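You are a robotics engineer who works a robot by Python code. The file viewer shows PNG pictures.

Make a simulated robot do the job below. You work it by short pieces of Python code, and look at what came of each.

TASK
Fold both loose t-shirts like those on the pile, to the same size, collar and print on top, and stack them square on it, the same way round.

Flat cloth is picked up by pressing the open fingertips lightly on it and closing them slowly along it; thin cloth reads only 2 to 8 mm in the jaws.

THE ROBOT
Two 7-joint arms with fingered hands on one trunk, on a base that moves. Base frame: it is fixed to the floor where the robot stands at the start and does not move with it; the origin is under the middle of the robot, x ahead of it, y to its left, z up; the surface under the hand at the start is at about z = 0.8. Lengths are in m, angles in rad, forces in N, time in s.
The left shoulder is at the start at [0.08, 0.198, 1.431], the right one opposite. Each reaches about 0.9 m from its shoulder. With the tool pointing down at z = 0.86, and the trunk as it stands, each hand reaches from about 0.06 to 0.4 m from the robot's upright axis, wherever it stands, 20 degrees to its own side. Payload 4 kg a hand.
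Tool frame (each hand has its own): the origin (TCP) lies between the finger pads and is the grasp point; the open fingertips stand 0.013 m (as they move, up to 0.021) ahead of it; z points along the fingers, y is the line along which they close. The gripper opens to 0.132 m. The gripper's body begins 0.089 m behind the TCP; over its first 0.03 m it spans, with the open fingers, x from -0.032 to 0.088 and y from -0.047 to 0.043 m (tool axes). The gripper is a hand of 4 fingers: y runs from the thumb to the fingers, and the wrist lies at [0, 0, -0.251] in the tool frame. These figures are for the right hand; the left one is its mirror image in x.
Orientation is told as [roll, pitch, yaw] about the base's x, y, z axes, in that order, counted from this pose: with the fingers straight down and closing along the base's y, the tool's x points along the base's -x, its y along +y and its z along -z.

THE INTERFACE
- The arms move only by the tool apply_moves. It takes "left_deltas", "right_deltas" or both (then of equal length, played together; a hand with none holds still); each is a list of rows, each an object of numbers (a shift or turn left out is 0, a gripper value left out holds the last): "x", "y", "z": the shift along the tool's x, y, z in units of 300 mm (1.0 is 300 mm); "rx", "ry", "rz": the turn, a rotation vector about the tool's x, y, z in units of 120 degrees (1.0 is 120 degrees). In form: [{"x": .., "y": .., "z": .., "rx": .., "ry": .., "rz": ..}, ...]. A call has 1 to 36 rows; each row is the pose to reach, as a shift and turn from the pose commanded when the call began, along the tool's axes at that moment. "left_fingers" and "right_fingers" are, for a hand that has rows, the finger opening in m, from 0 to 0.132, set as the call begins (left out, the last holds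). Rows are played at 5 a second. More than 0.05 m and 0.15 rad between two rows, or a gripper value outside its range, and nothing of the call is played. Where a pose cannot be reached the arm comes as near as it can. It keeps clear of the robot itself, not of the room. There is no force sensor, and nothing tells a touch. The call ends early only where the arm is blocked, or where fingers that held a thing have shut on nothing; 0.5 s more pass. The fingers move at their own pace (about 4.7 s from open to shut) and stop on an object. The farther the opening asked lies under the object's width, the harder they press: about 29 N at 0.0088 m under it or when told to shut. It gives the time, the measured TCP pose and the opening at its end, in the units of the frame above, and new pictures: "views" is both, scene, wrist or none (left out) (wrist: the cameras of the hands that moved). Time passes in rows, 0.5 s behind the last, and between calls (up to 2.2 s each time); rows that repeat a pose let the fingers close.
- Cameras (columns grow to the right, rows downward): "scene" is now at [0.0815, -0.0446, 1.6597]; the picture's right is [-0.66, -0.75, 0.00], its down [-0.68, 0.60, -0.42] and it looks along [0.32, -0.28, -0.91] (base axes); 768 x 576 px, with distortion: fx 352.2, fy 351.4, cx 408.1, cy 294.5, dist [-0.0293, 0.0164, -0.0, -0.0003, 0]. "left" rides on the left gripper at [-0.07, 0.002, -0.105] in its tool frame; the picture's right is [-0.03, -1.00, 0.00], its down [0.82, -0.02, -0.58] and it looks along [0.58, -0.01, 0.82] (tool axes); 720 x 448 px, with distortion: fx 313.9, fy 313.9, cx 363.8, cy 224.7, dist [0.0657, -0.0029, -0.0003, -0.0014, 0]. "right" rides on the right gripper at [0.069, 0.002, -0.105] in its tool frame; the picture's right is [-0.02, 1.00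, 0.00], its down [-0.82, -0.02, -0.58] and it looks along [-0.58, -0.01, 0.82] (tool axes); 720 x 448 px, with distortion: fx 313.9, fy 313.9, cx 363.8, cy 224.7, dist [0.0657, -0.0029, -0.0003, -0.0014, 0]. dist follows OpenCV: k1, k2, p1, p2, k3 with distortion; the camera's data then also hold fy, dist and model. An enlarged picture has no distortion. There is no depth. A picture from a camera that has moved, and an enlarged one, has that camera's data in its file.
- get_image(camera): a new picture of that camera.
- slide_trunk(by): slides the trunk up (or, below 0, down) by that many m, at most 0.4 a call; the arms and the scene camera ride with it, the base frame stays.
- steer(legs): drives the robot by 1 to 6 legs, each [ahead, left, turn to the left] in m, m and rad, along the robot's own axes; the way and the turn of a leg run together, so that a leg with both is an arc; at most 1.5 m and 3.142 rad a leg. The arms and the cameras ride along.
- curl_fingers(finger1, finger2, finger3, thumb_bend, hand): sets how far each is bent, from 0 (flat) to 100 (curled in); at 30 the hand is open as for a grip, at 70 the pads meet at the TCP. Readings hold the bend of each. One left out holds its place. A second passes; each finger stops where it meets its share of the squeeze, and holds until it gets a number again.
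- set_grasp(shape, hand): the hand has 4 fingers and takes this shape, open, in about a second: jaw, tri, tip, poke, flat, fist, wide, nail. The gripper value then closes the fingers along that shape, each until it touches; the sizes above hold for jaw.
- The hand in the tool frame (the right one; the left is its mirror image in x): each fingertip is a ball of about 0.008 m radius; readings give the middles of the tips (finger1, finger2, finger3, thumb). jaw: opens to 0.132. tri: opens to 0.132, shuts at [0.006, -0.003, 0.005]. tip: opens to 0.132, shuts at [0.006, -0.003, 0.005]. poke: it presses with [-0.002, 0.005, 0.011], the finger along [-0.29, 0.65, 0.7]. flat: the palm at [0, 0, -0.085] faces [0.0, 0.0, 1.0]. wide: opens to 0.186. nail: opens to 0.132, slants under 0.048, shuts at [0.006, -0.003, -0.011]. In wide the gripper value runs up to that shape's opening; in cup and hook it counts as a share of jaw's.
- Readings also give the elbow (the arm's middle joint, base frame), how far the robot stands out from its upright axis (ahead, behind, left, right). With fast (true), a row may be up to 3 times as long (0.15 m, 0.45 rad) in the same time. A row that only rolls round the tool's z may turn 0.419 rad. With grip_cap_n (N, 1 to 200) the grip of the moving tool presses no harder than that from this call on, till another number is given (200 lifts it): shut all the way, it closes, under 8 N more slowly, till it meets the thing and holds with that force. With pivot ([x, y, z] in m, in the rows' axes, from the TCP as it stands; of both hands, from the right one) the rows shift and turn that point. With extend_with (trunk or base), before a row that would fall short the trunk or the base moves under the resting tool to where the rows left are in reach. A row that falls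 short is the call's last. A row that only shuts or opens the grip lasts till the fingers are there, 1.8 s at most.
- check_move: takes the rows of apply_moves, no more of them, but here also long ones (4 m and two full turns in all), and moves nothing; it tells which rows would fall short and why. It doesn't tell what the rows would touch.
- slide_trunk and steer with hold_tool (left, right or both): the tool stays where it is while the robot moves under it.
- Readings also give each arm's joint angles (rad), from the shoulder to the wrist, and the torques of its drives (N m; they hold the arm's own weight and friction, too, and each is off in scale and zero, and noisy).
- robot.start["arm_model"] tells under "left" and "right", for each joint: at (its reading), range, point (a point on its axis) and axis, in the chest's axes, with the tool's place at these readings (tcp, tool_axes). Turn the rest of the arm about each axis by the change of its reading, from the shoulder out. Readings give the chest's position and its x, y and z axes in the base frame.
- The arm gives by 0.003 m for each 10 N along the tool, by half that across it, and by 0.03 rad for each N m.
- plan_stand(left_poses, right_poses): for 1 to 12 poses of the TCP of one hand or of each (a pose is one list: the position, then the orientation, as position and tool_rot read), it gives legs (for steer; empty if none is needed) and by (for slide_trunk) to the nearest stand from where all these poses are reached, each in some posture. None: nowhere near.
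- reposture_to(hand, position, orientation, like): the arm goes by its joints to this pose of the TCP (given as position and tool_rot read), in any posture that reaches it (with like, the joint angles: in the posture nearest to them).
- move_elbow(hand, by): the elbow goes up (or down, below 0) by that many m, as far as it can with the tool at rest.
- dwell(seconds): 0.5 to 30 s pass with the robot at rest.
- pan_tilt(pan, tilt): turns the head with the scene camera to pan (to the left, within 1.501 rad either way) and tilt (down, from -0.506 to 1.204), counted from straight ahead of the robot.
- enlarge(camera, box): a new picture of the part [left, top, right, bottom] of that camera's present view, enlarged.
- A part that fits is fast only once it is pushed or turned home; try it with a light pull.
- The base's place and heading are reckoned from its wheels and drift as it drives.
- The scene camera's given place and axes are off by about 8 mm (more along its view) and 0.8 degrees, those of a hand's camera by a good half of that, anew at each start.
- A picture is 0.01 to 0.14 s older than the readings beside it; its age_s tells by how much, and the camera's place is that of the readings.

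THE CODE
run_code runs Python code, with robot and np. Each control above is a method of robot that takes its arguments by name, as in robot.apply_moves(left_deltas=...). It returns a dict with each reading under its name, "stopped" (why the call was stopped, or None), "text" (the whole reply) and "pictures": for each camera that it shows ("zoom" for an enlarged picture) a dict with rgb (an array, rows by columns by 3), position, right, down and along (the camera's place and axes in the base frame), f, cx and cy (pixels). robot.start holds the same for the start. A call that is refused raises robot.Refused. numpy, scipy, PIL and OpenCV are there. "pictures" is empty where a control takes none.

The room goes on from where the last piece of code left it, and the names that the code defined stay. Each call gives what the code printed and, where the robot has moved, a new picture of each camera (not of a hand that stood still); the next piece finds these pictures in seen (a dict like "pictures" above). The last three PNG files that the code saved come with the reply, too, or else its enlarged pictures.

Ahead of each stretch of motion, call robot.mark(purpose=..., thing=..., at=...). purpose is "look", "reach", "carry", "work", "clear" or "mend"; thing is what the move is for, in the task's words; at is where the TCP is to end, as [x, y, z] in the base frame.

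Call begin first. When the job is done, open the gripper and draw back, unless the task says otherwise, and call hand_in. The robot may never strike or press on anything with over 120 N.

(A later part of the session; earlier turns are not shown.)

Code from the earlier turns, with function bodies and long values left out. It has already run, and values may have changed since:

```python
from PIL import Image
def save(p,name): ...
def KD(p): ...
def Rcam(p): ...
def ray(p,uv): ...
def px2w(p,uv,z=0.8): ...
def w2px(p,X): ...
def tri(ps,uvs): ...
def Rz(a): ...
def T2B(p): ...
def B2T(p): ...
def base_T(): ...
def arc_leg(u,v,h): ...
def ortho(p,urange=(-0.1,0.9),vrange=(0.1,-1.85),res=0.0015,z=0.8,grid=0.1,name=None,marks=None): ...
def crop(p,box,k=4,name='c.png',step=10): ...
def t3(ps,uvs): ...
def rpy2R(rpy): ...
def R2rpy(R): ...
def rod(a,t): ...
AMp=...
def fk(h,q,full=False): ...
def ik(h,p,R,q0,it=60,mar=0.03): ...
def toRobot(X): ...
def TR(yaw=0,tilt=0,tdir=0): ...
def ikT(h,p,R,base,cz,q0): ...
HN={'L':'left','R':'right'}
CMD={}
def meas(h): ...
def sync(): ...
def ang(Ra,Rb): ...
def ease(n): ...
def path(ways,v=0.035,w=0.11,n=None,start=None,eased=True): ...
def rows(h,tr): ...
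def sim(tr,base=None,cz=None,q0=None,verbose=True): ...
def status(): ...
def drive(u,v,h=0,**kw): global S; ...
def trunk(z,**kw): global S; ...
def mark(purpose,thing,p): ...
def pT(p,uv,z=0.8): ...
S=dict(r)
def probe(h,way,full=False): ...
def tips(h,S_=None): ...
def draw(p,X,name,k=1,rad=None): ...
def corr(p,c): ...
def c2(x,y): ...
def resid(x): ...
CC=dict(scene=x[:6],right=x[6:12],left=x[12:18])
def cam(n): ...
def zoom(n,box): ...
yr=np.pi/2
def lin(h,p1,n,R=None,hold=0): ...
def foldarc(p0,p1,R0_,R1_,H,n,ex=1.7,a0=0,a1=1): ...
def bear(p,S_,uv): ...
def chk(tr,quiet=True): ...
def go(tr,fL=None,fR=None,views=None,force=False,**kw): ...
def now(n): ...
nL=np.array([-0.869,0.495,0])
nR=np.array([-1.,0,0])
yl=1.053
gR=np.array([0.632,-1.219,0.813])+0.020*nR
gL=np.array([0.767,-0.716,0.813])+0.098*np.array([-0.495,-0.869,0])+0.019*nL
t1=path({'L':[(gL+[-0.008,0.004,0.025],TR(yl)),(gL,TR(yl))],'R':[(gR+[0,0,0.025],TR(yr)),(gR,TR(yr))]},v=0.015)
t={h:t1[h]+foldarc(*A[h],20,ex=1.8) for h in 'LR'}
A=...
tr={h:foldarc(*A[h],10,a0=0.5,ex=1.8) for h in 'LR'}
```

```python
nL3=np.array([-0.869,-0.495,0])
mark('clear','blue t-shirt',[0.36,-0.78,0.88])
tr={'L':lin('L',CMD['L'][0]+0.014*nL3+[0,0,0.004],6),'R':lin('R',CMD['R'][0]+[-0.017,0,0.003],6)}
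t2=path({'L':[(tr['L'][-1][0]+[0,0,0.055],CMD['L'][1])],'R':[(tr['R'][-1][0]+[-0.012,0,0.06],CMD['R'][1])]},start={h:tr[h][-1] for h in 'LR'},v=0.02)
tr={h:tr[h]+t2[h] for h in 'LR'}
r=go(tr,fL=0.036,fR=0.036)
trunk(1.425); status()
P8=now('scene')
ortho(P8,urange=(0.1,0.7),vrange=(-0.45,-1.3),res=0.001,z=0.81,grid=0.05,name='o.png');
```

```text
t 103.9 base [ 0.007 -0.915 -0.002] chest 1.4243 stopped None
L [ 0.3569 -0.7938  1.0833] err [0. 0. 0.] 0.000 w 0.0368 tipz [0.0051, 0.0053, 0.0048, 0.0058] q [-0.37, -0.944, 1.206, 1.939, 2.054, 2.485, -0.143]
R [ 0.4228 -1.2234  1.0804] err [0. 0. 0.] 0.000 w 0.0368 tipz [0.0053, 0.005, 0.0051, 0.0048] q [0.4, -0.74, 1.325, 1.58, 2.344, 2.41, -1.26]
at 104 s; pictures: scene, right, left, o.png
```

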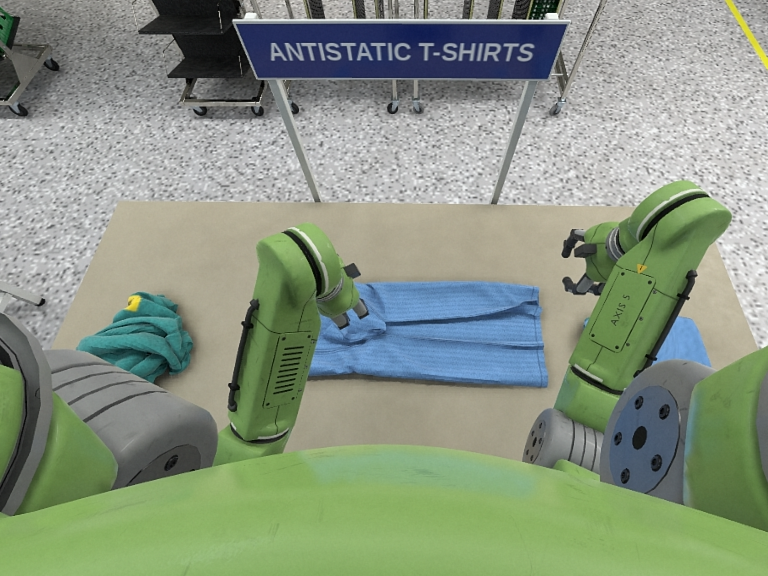

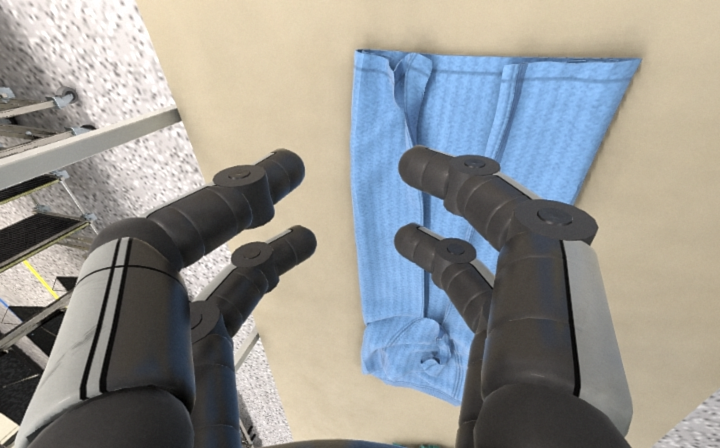

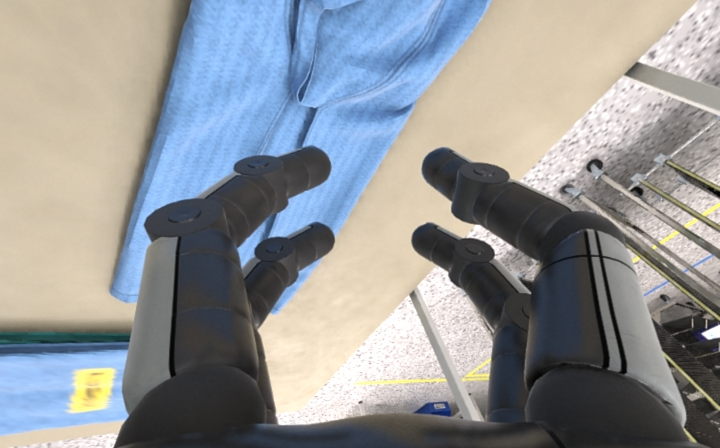

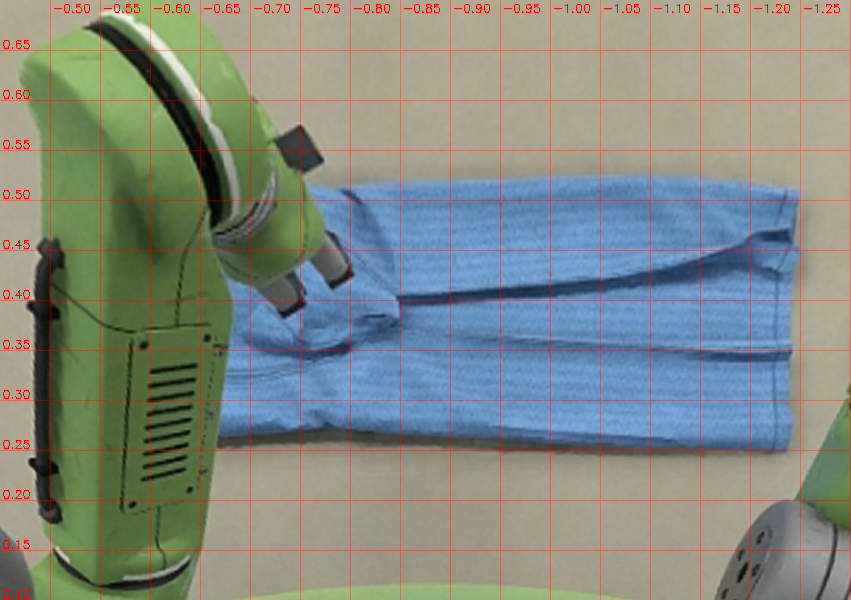

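```python
def segd(a,b,c,d):
    t=np.linspace(0,1,9)[:,None]; P=a+(b-a)*t; Q=c+(d-c)*t
    return np.linalg.norm(P[:,None]-Q[None],axis=2).min()
def chain(h,q):
    p,R,pts,axs=fk(HN[h],q,True); return [pts[1],pts[2],pts[3],pts[5],p-0.07*R[:,2],p]
RAD=[0.06,0.06,0.055,0.055,0.03]
def clearance(qL,qR):
    a=chain('L',qL);b=chain('R',qR)
    return min(segd(a[i],a[i+1],b[j],b[j+1])-RAD[i]-RAD[j] for i in range(5) for j in range(5))
def colclear(b): return -(b[0]-0.063*np.cos(b[2])+0.145*abs(np.sin(b[2])))
QN={'L':np.array([0,0.1,0.55,1.0,2.45,2.05,-1.2]),'R':np.array([0,0.1,0.55,1.0,2.45,2.05,-1.2])}
def solve(h,p,R,b,cz,q0=None):
    best=None
    pc=(np.array(p)-[b[0],b[1],cz])@Rz(b[2]); sh=AMp[HN[h]]['pt'][1]; a=np.arctan2(pc[1]-sh[1],pc[0]-sh[0])*(1 if h=='L' else -1)
    for j7 in (-1.2,1.2):
        q=QN[h].copy() if q0 is None else np.array(q0); 
        if q0 is None: q[0]=a; q[6]=j7
        q,e=ikT(HN[h],p,R,b,cz,q)
        if best is None or e<best[1]: best=(q,e)
        if e<1e-3 or q0 is not None: break
    return best
def test(b,cz,PL,PR):
    qL,eL=solve('L',*PL,b,cz);qR,eR=solve('R',*PR,b,cz)
    return max(eL,eR),clearance(qL,qR),qL,qR
for hd in (0,-0.3,-0.5,-0.7):
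    bu=-(0.04-0.063*np.cos(hd)+0.145*abs(np.sin(hd)))
    for cz in (1.40,1.33):
        s=''
        for dv in np.arange(0.0,0.46,0.05):
            e,c,qL,qR=test((bu,-0.63+dv,hd),cz,([0.497,-0.63,0.815],TR(0)),([0.283,-0.63,0.815],TR(0)))
            s+=' %.2f:%s'%(dv,'--' if e>2e-3 else '%.2f'%c)
        print(hd,round(bu,3),cz,s)
```

```text
0 0.023 1.4  0.00:-0.01 0.05:0.01 0.10:0.03 0.15:0.04 0.20:-- 0.25:-- 0.30:-- 0.35:-- 0.40:-- 0.45:--
0 0.023 1.33  0.00:-0.01 0.05:0.00 0.10:0.02 0.15:0.03 0.20:0.04 0.25:-- 0.30:-- 0.35:-- 0.40:-- 0.45:--
-0.3 -0.023 1.4  0.00:-0.02 0.05:-0.00 0.10:0.02 0.15:0.03 0.20:0.05 0.25:-- 0.30:-- 0.35:-- 0.40:-- 0.45:--
-0.3 -0.023 1.33  0.00:-0.02 0.05:-0.01 0.10:0.01 0.15:0.03 0.20:0.04 0.25:0.05 0.30:-- 0.35:-- 0.40:-- 0.45:--
-0.5 -0.054 1.4  0.00:-0.03 0.05:-0.01 0.10:0.01 0.15:0.02 0.20:0.04 0.25:0.06 0.30:-- 0.35:-- 0.40:-- 0.45:--
-0.5 -0.054 1.33  0.00:-0.04 0.05:-0.02 0.10:0.00 0.15:0.02 0.20:0.03 0.25:0.04 0.30:0.06 0.35:-- 0.40:-- 0.45:--
-0.7 -0.085 1.4  0.00:-0.05 0.05:-0.03 0.10:-0.01 0.15:0.01 0.20:0.03 0.25:0.04 0.30:-- 0.35:-- 0.40:-- 0.45:--
-0.7 -0.085 1.33  0.00:-0.05 0.05:-0.03 0.10:-0.01 0.15:0.01 0.20:0.02 0.25:0.03 0.30:0.05 0.35:-- 0.40:-- 0.45:--
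at 104 s; pictures: none, as the robot has not moved
```

```python
mark('reach','blue t-shirt, shoulder corners',[0.33,-0.53,1.08])
drive(-0.05,-0.49,-0.4); status()
r=robot.pan_tilt(pan=-0.15,tilt=1.2); S=dict(r)
P9=corr(r['pictures']['scene'],CC['scene'])
ortho(P9,urange=(0.0,0.85),vrange=(0.05,-1.3),res=0.0012,z=0.805,grid=0.05,name='o.png');
```

```text
t 107.8 base [-0.057 -0.481 -0.382] chest 1.4242 stopped None
L [ 0.3147 -0.4942  1.0839] err [0. 0. 0.] 0.000 w 0.0368 tipz [0.0051, 0.0053, 0.0048, 0.0058] q [-0.368, -0.944, 1.197, 1.951, 2.061, 2.48, -0.14]
R [ 0.2162 -0.9179  1.0817] err [0. 0. 0.] 0.000 w 0.037 tipz [0.0053, 0.005, 0.0051, 0.0048] q [0.401, -0.742, 1.328, 1.578, 2.342, 2.414, -1.264]
at 109 s; pictures: scene, right, left, o.png
```

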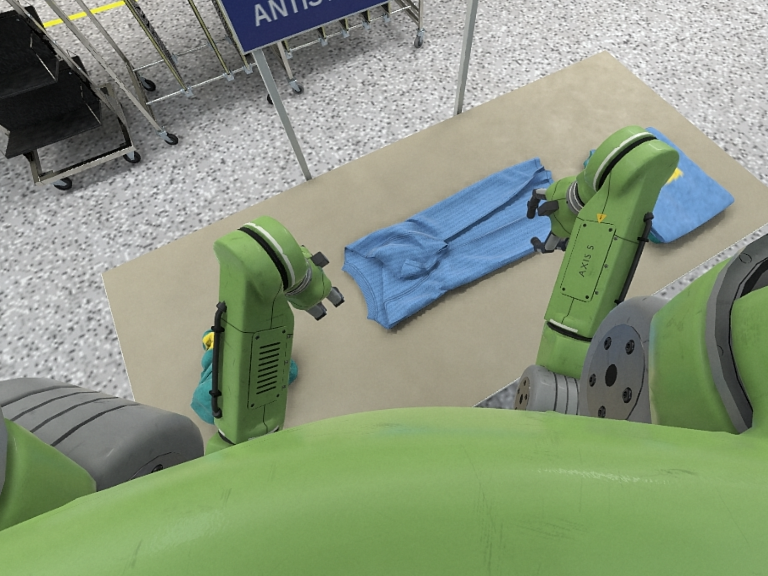

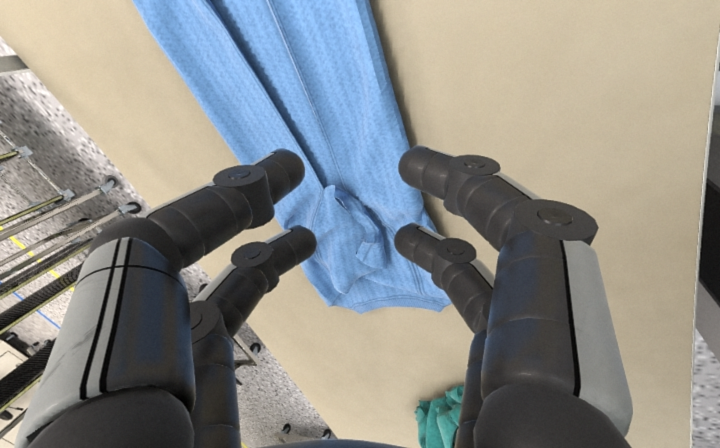

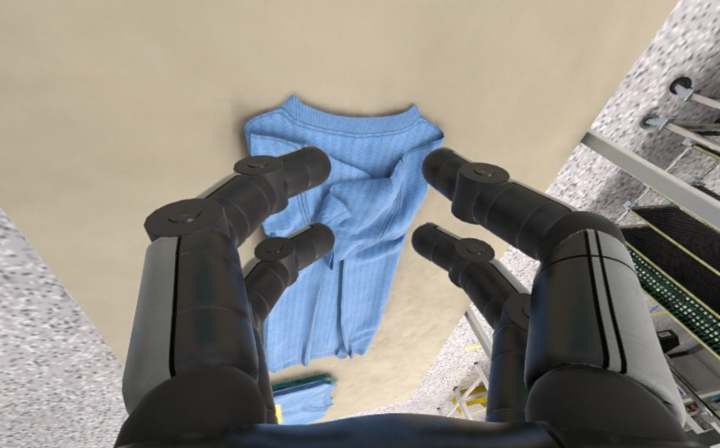

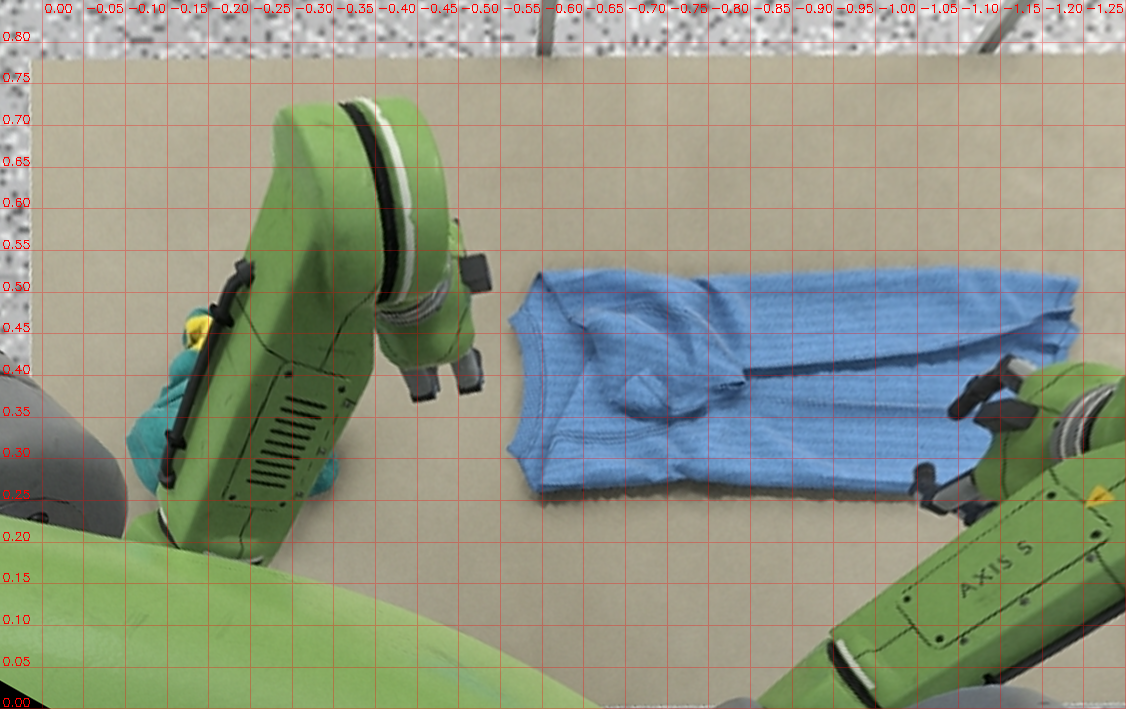

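```python
ZS=zoom('scene',[320,225,460,335]); ZL=zoom('left',[230,80,460,220]); save(ZS,'z1.png');save(ZL,'z2.png')
ortho(ZL,urange=(0.2,0.6),vrange=(-0.5,-0.8),res=0.0005,z=0.808,grid=0.05,name='o.png');
print('hem',pT(P9,[[540,158],[551,175]],0.808))
```

```text
hem [[ 0.5065 -1.2453  0.808 ]
 [ 0.4388 -1.2346  0.808 ]]
at 109 s; pictures: z1.png, z2.png, o.png
```

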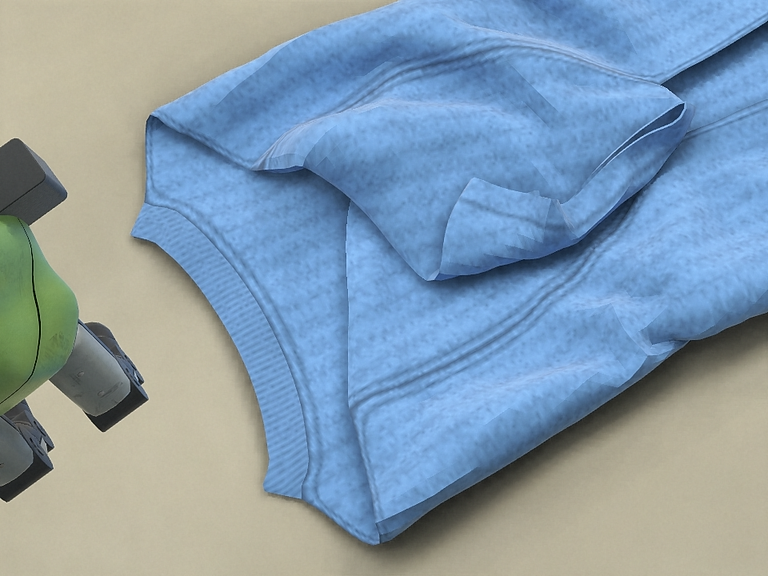

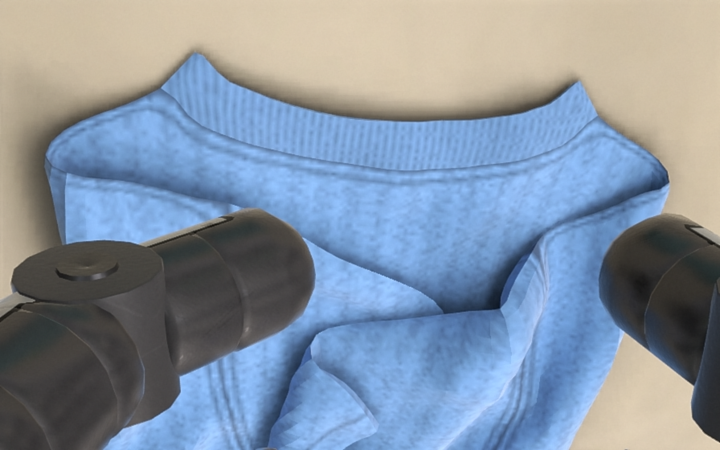

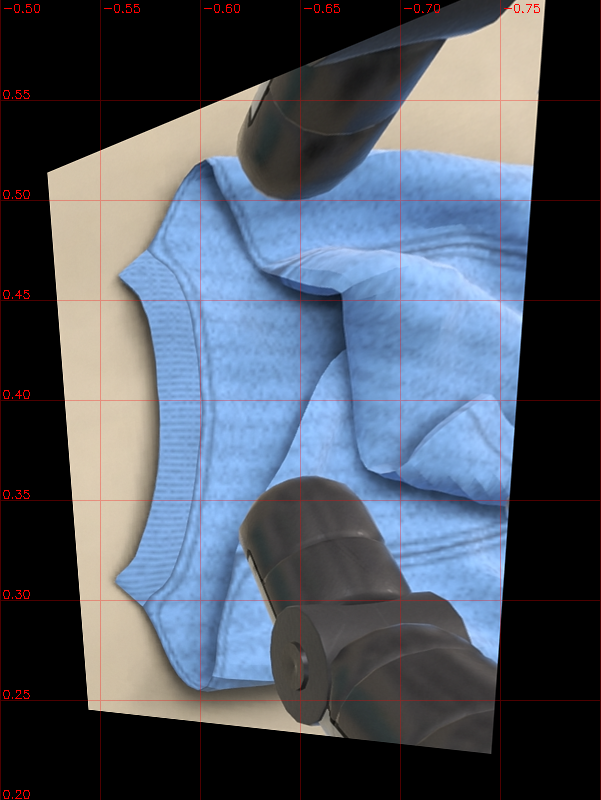

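```python
mark('reach','blue t-shirt, hem corners',[0.32,-0.98,1.08])
drive(-0.05,-0.975,-0.4); status()
P10=now('scene')
ortho(P10,urange=(0.0,0.85),vrange=(-0.45,-1.8),res=0.0012,z=0.805,grid=0.05,name='o.png');
```

```text
t 112.7 base [-0.043 -0.978 -0.393] chest 1.4215 stopped None
L [ 0.3242 -0.9947  1.0841] err [0. 0. 0.] 0.000 w 0.0368 tipz [0.0051, 0.0053, 0.0048, 0.0058] q [-0.368, -0.949, 1.213, 1.948, 2.053, 2.489, -0.148]
R [ 0.2204 -1.4173  1.0823] err [0. 0. 0.] 0.000 w 0.037 tipz [0.0053, 0.005, 0.0051, 0.0048] q [0.401, -0.73, 1.319, 1.588, 2.325, 2.44, -1.281]
at 113 s; pictures: scene, right, left, o.png
```

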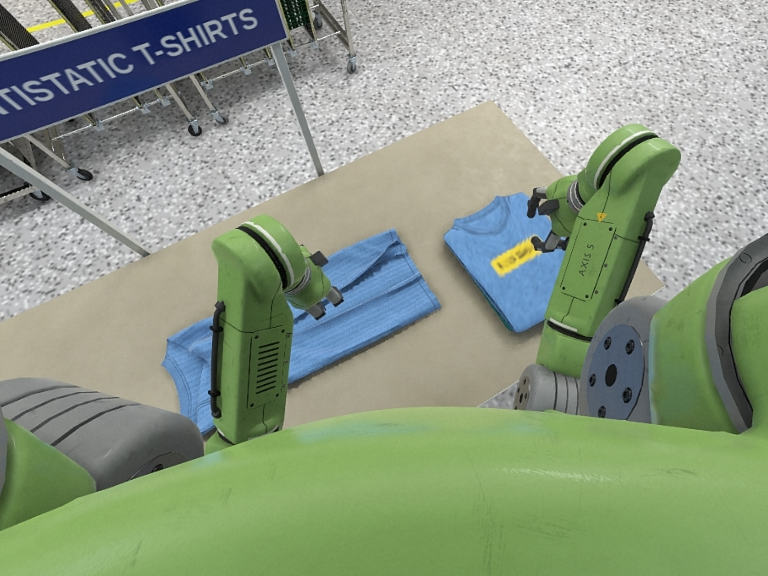

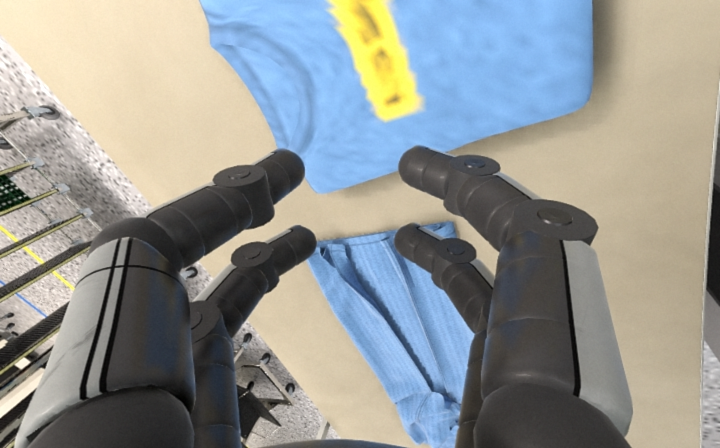

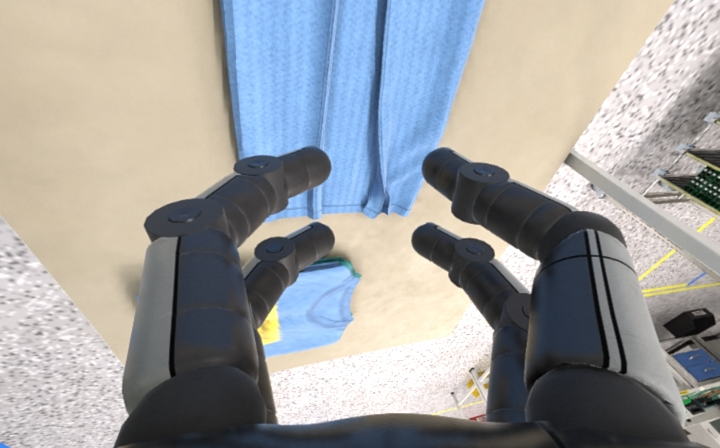

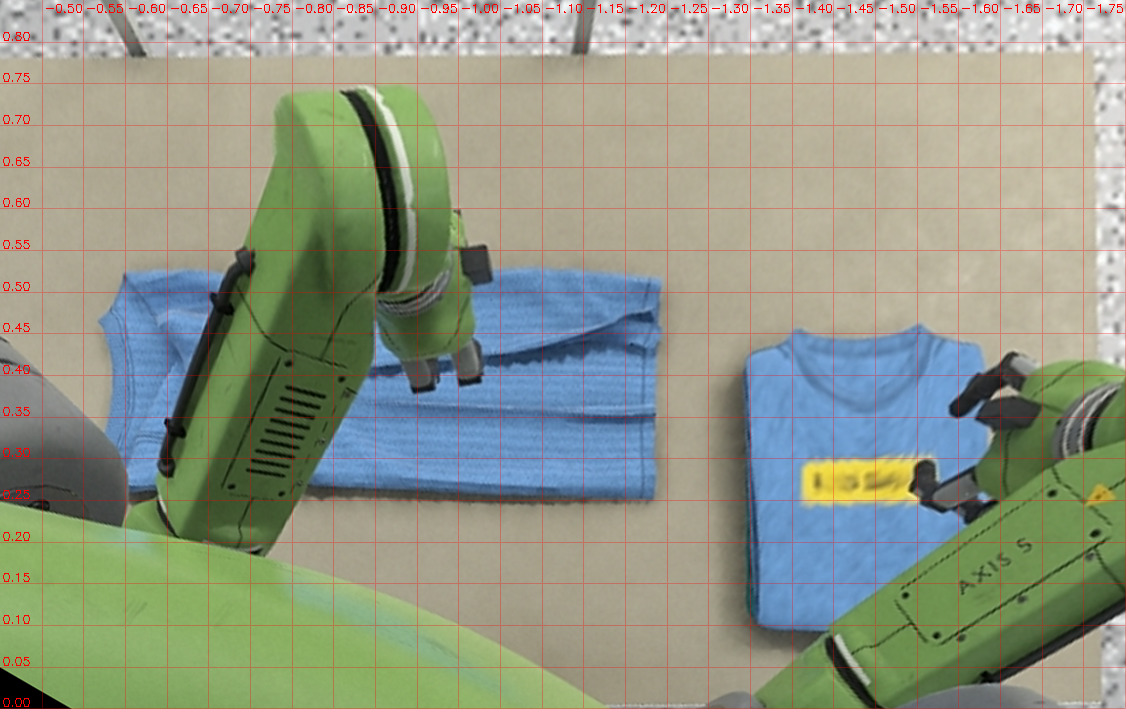

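```python
def TR2(yaw,tu,tv):
    t=np.hypot(tu,tv); return TR(yaw,t,np.arctan2(tv,tu))
b0=base_T()
def seq(b0,cz,steps):
    q={'L':None,'R':None}
    for db,PL,PR in steps:
        b=(b0[0],b0[1]+db,b0[2]); out=[]
        for h,P in (('L',PL),('R',PR)):
            q[h],e=solve(h,*P,b,cz,q[h]); out.append(e)
        print('db %.2f v %.3f z %.2f'%(db,PL[0][1],PL[0][2]),'err',np.round(out,3),'clear %.3f'%clearance(q['L'],q['R']),q['L'].round(1),q['R'].round(1))
def st_(db,v,z,tL,tR): return (db,([0.49,v,z],TR2(0,*tL)),([0.279,v,z],TR2(0,*tR)))
steps=[st_(0,-1.215,0.814,(0,0.04),(0,0.04)),st_(0,-1.18,0.895,(0,0.05),(0.05,0.2)),st_(0,-1.12,0.975,(0.05,0.05),(0.15,0.35)),st_(0,-1.06,1.03,(0.1,0),(0.25,0.45)),st_(0,-1.0,1.065,(0.2,0),(0.3,0.45)),
       st_(0.17,-0.83,1.065,(0.2,0),(0.3,0.45)),st_(0.32,-0.83,1.065,(0.2,0),(0.3,0.45)),st_(0.47,-0.83,1.065,(0.2,0),(0.3,0.45)),
       st_(0.47,-0.76,1.03,(0.15,-0.1),(0.25,0.2)),st_(0.47,-0.70,0.975,(0.05,-0.1),(0.1,0)),st_(0.47,-0.64,0.9,(0,-0.1),(0,-0.05)),st_(0.47,-0.61,0.84,(0,-0.1),(0,-0.05))]
seq(b0,1.37,steps)
```

```text
db 0.00 v -1.215 z 0.81 err [0. 0.] clear 0.051 [-0.4  0.7  0.1  0.5  2.6  1.7 -1.3] [-0.3 -0.3  0.5  1.5  2.4  2.2  0.7]
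db 0.00 v -1.180 z 0.90 err [0. 0.] clear 0.071 [-0.4  0.4  0.6  0.7  2.4  2.1 -1.5] [-0.3 -0.4  0.6  1.7  2.4  2.5  0.6]
db 0.00 v -1.120 z 0.97 err [0. 0.] clear 0.077 [-0.3  0.1  1.   0.8  2.1  2.4 -1.8] [-0.3 -0.4  0.8  1.8  2.4  2.6  0.6]
db 0.00 v -1.060 z 1.03 err [0. 0.] clear 0.070 [-0.2 -0.1  1.3  0.9  2.   2.6 -2.1] [-0.5 -0.4  0.7  2.   2.5  2.6  0.8]
db 0.00 v -1.000 z 1.06 err [0. 0.] clear 0.038 [-0.1 -0.4  1.5  1.1  2.   2.6 -2.2] [-0.7 -0.3  0.7  2.   2.4  2.6  1. ]
db 0.17 v -0.830 z 1.06 err [0. 0.] clear 0.038 [-0.1 -0.4  1.5  1.1  2.   2.6 -2.2] [-0.7 -0.3  0.7  2.   2.4  2.6  1. ]
db 0.32 v -0.830 z 1.06 err [0. 0.] clear 0.084 [-0.4  0.1  1.2  0.8  2.   2.6 -1.9] [-0.1 -0.6  1.1  1.8  2.5  2.8  0.4]
db 0.47 v -0.830 z 1.06 err [0. 0.] clear 0.107 [-0.6  0.7  0.6  0.6  2.1  2.3 -1.5] [ 0.3 -0.7  1.6  1.1  2.5  2.8 -0.1]
db 0.47 v -0.760 z 1.03 err [0. 0.] clear 0.094 [-0.4  0.4  0.8  0.9  2.2  2.3 -1.6] [-0.1 -0.8  1.3  1.6  2.4  2.6  0.3]
db 0.47 v -0.700 z 0.97 err [0. 0.] clear 0.052 [-0.3  0.2  0.8  0.9  2.3  2.3 -1.7] [-0.5 -0.7  1.3  1.5  2.1  2.5  0.6]
db 0.47 v -0.640 z 0.90 err [0. 0.] clear 0.021 [-0.2  0.1  0.7  1.   2.5  2.2 -1.7] [-0.7 -0.5  1.   1.4  2.2  2.4  0.9]
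db 0.47 v -0.610 z 0.84 err [0. 0.] clear 0.011 [-0.1  0.1  0.6  1.   2.6  2.  -1.7] [-0.8 -0.3  0.7  1.4  2.3  2.2  1.1]
at 113 s; pictures: none, as the robot has not moved
```

```python
gL=np.array([0.490,-1.219,0.814]);gR=np.array([0.279,-1.213,0.814])
mark('reach','blue t-shirt, hem corners',gL)
trunk(1.372)
tr=path({'L':[([0.46,-1.15,0.95],TR2(0.45,0.05,0.02)),(gL+[0,0,0.045],TR2(0,0,0.04))],'R':[([0.255,-1.29,0.96],TR2(0.35,0.05,0.04)),(gR+[0,0,0.045],TR2(0,0,0.04))]})
r=go(tr,fL=0.04,fR=0.04); status()
Ln=now('left');Rn=now('right')
a=ortho(Ln,urange=(0.2,0.6),vrange=(-1.1,-1.35),res=0.0006,z=0.805,grid=0.05,marks=B2T(tips('L')));b=ortho(Rn,urange=(0.2,0.6),vrange=(-1.1,-1.35),res=0.0006,z=0.805,grid=0.05,marks=B2T(tips('R')))
Image.fromarray(np.hstack([a,b])).save('o.png')
```

```text
t 118.3 base [-0.043 -0.978 -0.393] chest 1.3718 stopped None
L [ 0.4904 -1.2189  0.8595] err [0.4 0.1 0.5] 0.003 w 0.0404 tipz [0.0059, 0.0049, 0.005, 0.0046] q [-0.419, 0.593, 0.471, 0.393, 2.553, 1.792, -1.319]
R [ 0.2793 -1.2124  0.8589] err [ 0.3  0.6 -0.1] 0.005 w 0.0408 tipz [0.0052, 0.0047, 0.0046, 0.0054] q [-0.297, -0.374, 0.667, 1.545, 2.318, 2.332, 0.62]
at 118 s; pictures: scene, right, left, o.png
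```

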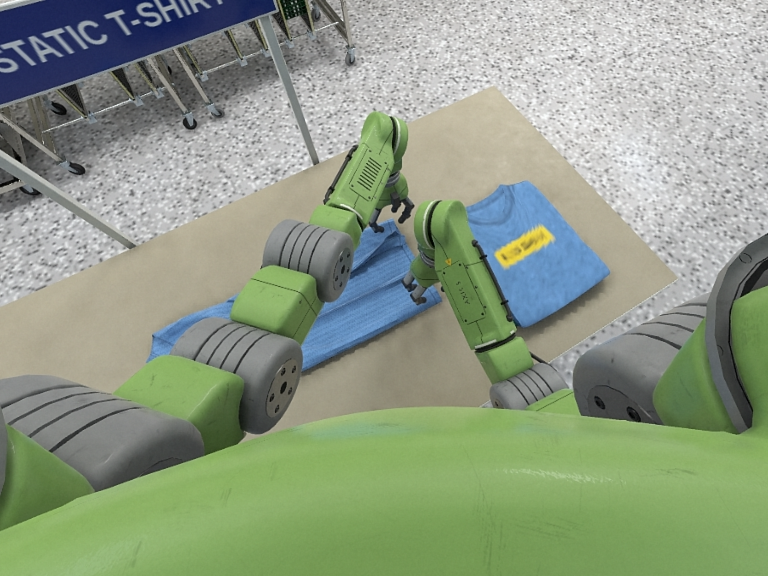

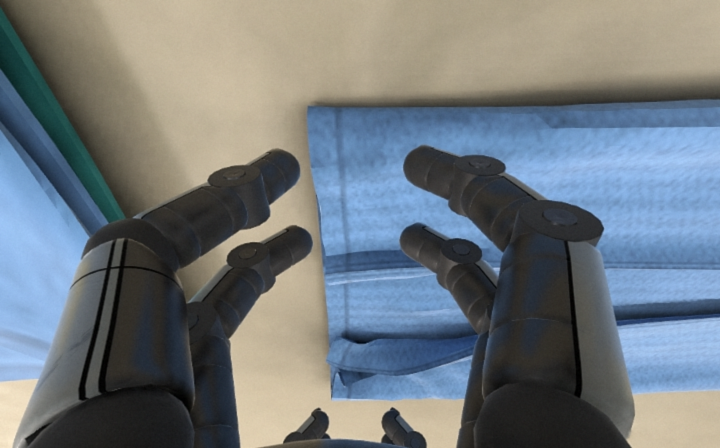

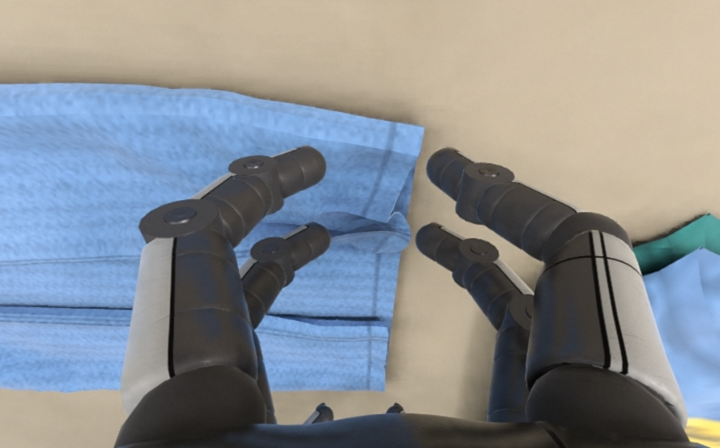

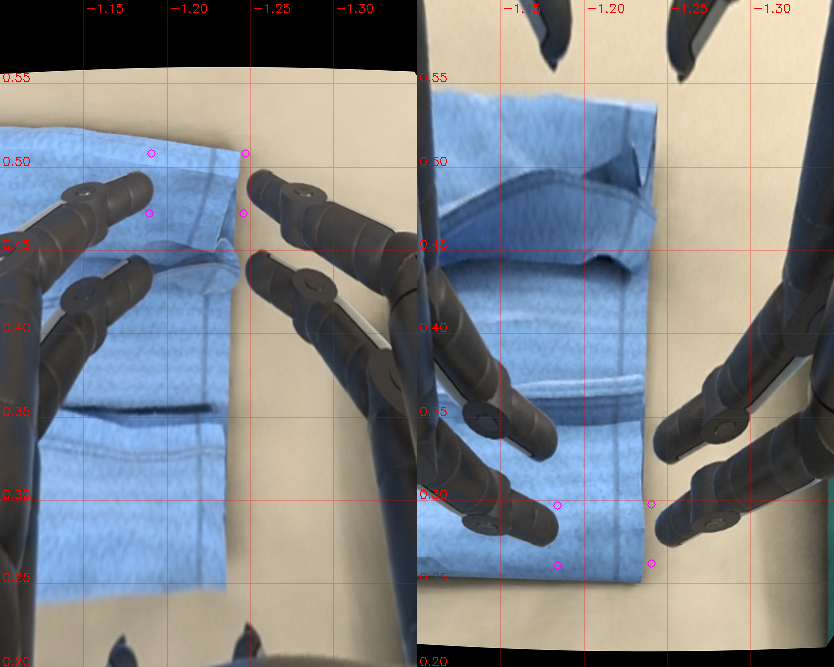

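```python
gL=np.array([0.488,-1.219,0.8135]);gR=np.array([0.279,-1.213,0.8135])
r=go(path({'L':[(gL,CMD['L'][1])],'R':[(gR,CMD['R'][1])]},n=5)); status()
mark('work','blue t-shirt, fold in half',[0.49,-1.0,1.065])
dv=np.array([0,0.017,0])
r=go({'L':lin('L',gL+dv,7,hold=1),'R':lin('R',gR+dv,7,hold=1)},fL=0,fR=0); status(); print(S['left_fingertips'],S['right_fingertips'])
tr=path({'L':[([0.491,-1.195,0.85],TR2(0,0,0.04)),([0.493,-1.175,0.895],TR2(0,0,0.05))],'R':[([0.278,-1.19,0.85],TR2(0,0.02,0.1)),([0.277,-1.17,0.895],TR2(0,0.05,0.2))]},v=0.02)
r=go(tr); status()
```

```text
t 119.7 base [-0.043 -0.978 -0.393] chest 1.372 stopped None
L [ 0.4882 -1.2192  0.8166] err [ 0.2 -0.2  3.1] 0.004 w 0.0408 tipz [0.0059, 0.0049, 0.005, 0.0046] q [-0.422, 0.742, 0.223, 0.344, 2.635, 1.597, -1.225]
R [ 0.2799 -1.2119  0.8157] err [0.9 1.1 2.2] 0.007 w 0.041 tipz [0.0052, 0.0046, 0.0046, 0.0054] q [-0.295, -0.316, 0.536, 1.504, 2.443, 2.136, 0.737]
t 122.0 base [-0.043 -0.978 -0.393] chest 1.3719 stopped None
L [ 0.4887 -1.2037  0.8183] err [ 0.7 -1.7  4.8] 0.003 w 0.0 tipz [0.006, 0.0054, 0.0066, 0.0056] q [-0.4, 0.614, 0.349, 0.398, 2.609, 1.662, -1.276]
R [ 0.2805 -1.1958  0.8168] err [1.5 0.2 3.3] 0.007 w 0.0 tipz [0.0058, 0.0055, 0.0053, 0.0071] q [-0.346, -0.316, 0.532, 1.511, 2.442, 2.138, 0.787]
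[[-0.0185, 0.0127, 0.006], [0.0184, 0.0124, 0.0054], [0.0178, -0.0078, 0.0066], [-0.0178, -0.0066, 0.0056]] [[0.0181, 0.0083, 0.0058], [-0.0178, 0.0105, 0.0055], [-0.018, -0.0073, 0.0053], [0.0172, -0.0077, 0.0071]]
t 124.1 base [-0.043 -0.978 -0.393] chest 1.376 stopped None
L [ 0.4933 -1.175   0.8954] err [0.3 0.  0.4] 0.003 w 0.0 tipz [0.0045, 0.0053, 0.0058, 0.0059] q [-0.36, 0.353, 0.75, 0.496, 2.442, 2.0, -1.485]
R [ 0.2778 -1.1691  0.8947] err [ 0.8  0.9 -0.3] 0.004 w 0.0 tipz [0.0058, 0.0055, 0.0046, 0.0073] q [-0.298, -0.407, 0.674, 1.658, 2.44, 2.412, 0.63]
at 124 s; pictures: scene, right, left
```

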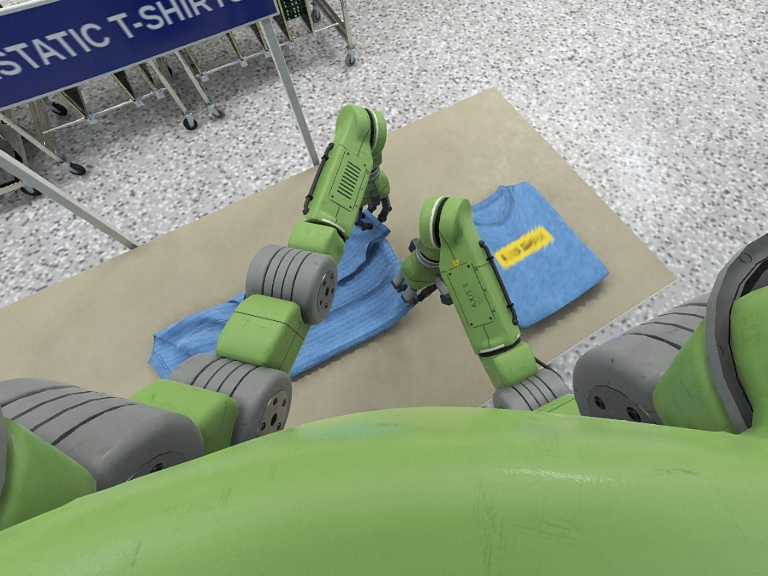

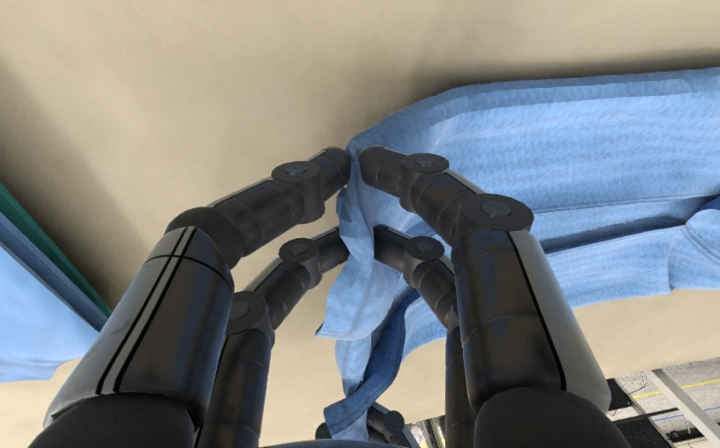

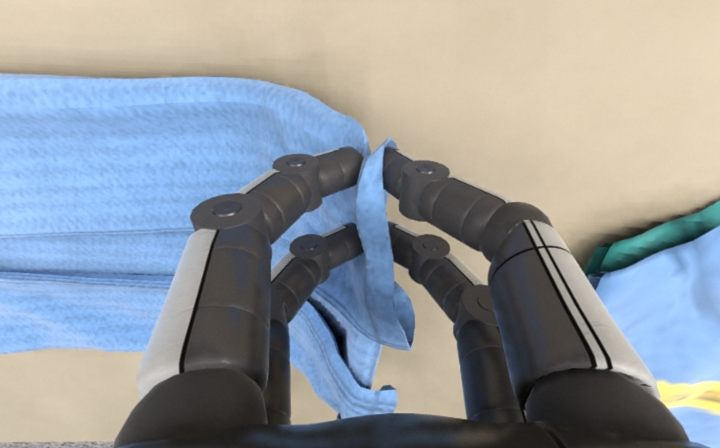

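```python
save(zoom('left',[250,200,480,448]),'z1.png');save(zoom('right',[250,200,480,448]),'z2.png');save(zoom('scene',[320,190,460,330]),'z3.png')
```

```text
at 124 s; pictures: z1.png, z2.png, z3.png
```

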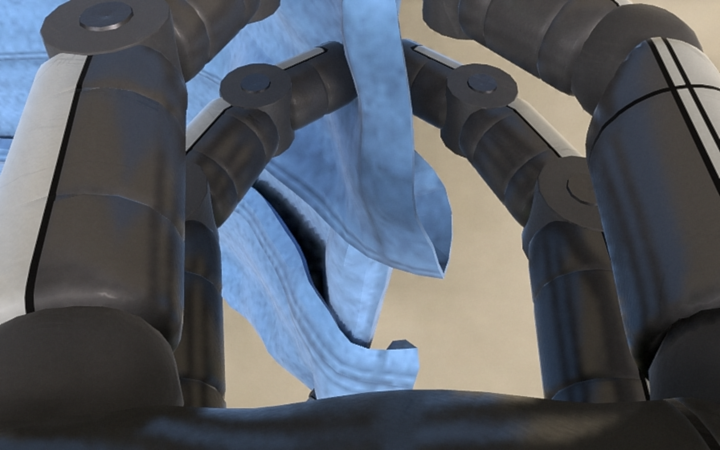

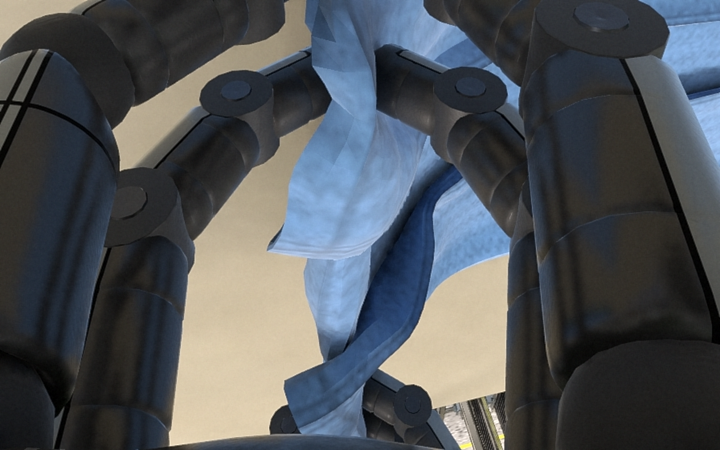

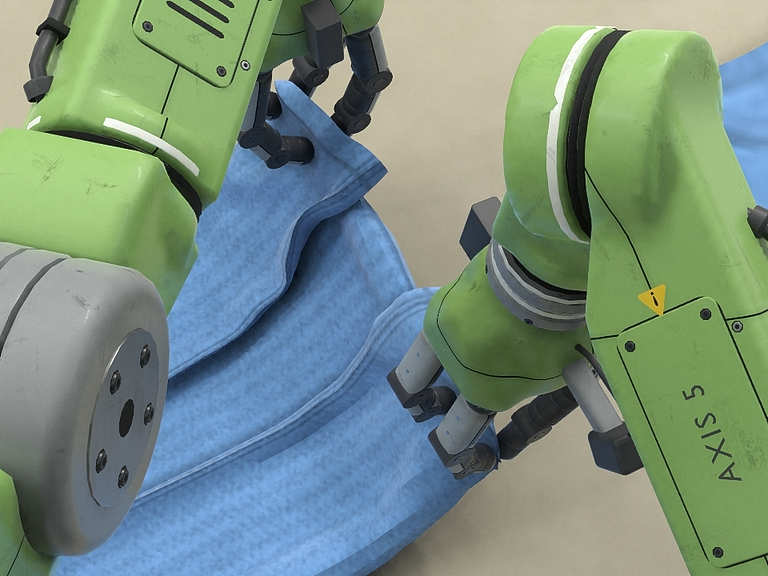

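```python
def two(v,z,tL,tR,uL=0.494,uR=0.277,dvR=0.005): return ([uL,v,z],TR2(0,*tL)),([uR,v+dvR,z],TR2(0,*tR))
W=[two(-1.12,0.975,(0.05,0.05),(0.15,0.35)),two(-1.06,1.025,(0.1,0),(0.25,0.45)),two(-1.0,1.06,(0.2,0),(0.3,0.45))]
tr=path({'L':[w[0] for w in W],'R':[w[1] for w in W]},v=0.025)
r=go(tr); status()
b=base_T(); drive(b[0]-0.006,b[1]+0.175,b[2]); status()
```

```text
t 127.4 base [-0.043 -0.978 -0.393] chest 1.371 stopped None
L [ 0.4935 -0.9994  1.0601] err [-0.5  0.6  0.1] 0.003 w 0.0 tipz [0.0045, 0.0053, 0.0058, 0.0059] q [-0.087, -0.403, 1.536, 0.99, 2.039, 2.524, -2.143]
R [ 0.2771 -0.9935  1.0598] err [ 0.1  1.5 -0.2] 0.004 w 0.0 tipz [0.0058, 0.0055, 0.0054, 0.0054] q [-0.731, -0.414, 0.822, 1.984, 2.494, 2.496, 1.121]
t 129.7 base [-0.049 -0.796 -0.398] chest 1.371 stopped None
L [ 0.4872 -0.8219  1.0602] err [0. 0. 0.] 0.000 w 0.0 tipz [0.0045, 0.0053, 0.0058, 0.0059] q [-0.087, -0.403, 1.536, 0.99, 2.04, 2.524, -2.143]
R [ 0.27   -0.8158  1.0596] err [0. 0. 0.] 0.000 w 0.0 tipz [0.0058, 0.0055, 0.0054, 0.0054] q [-0.731, -0.417, 0.822, 1.986, 2.494, 2.496, 1.121]
at 130 s; pictures: scene, right, left
```

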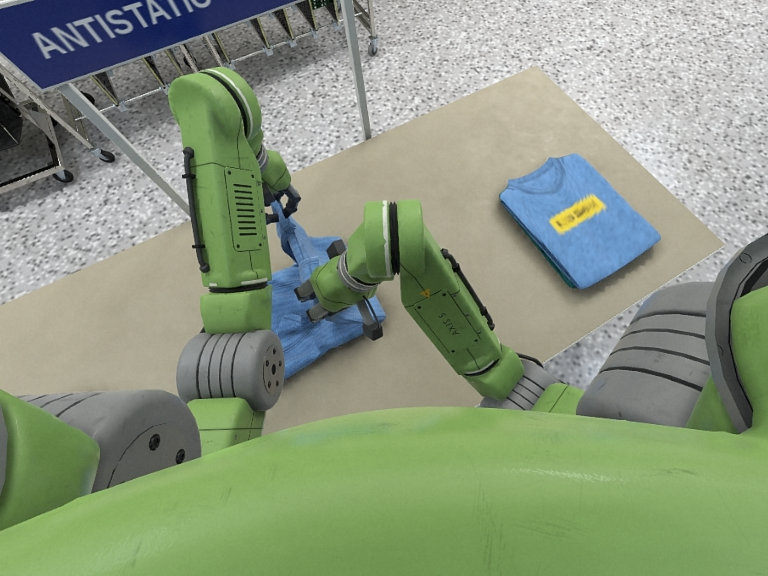

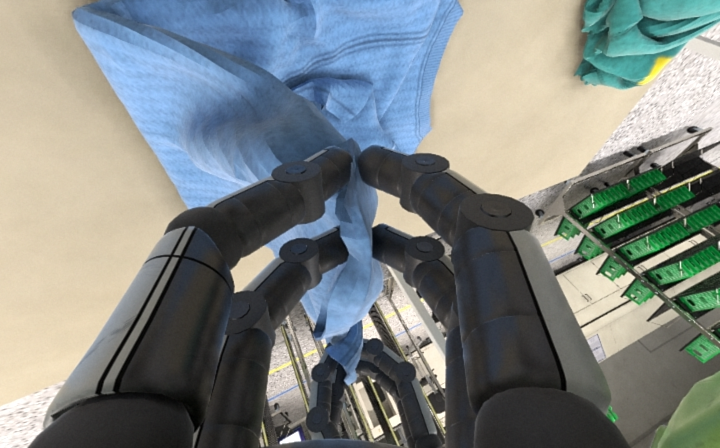

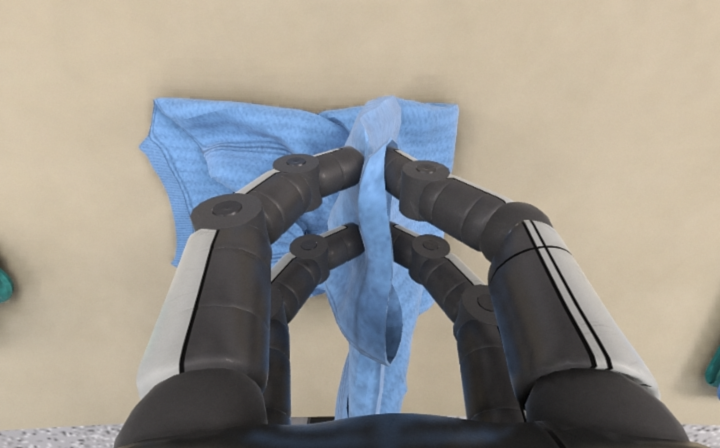

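```python
mark('work','blue t-shirt, fold in half',[0.494,-0.61,0.84])
b=base_T(); drive(-0.055,b[1]+0.325,b[2],hold_tool='both'); status()
a=ortho(now('left'),urange=(0.2,0.6),vrange=(-0.5,-1.05),res=0.0007,z=0.808,grid=0.05,name='o.png')
a=ortho(now('right'),urange=(0.2,0.6),vrange=(-0.5,-1.05),res=0.0007,z=0.808,grid=0.05,name='o2.png')
```

```text
t 135.2 base [-0.054 -0.589 -0.393] chest 1.371 stopped None
L [ 0.4867 -0.82    1.0599] err [0. 0. 0.] 0.000 w 0.0 tipz [0.0045, 0.0053, 0.0058, 0.0059] q [-0.447, 0.298, 1.045, 0.675, 2.072, 2.402, -1.705]
R [ 0.2698 -0.8137  1.0589] err [0. 0. 0.] 0.000 w 0.0 tipz [0.0058, 0.0055, 0.0054, 0.0054] q [0.04, -0.661, 1.23, 1.663, 2.48, 2.834, 0.206]
at 136 s; pictures: scene, right, left, o.png, o2.png
```

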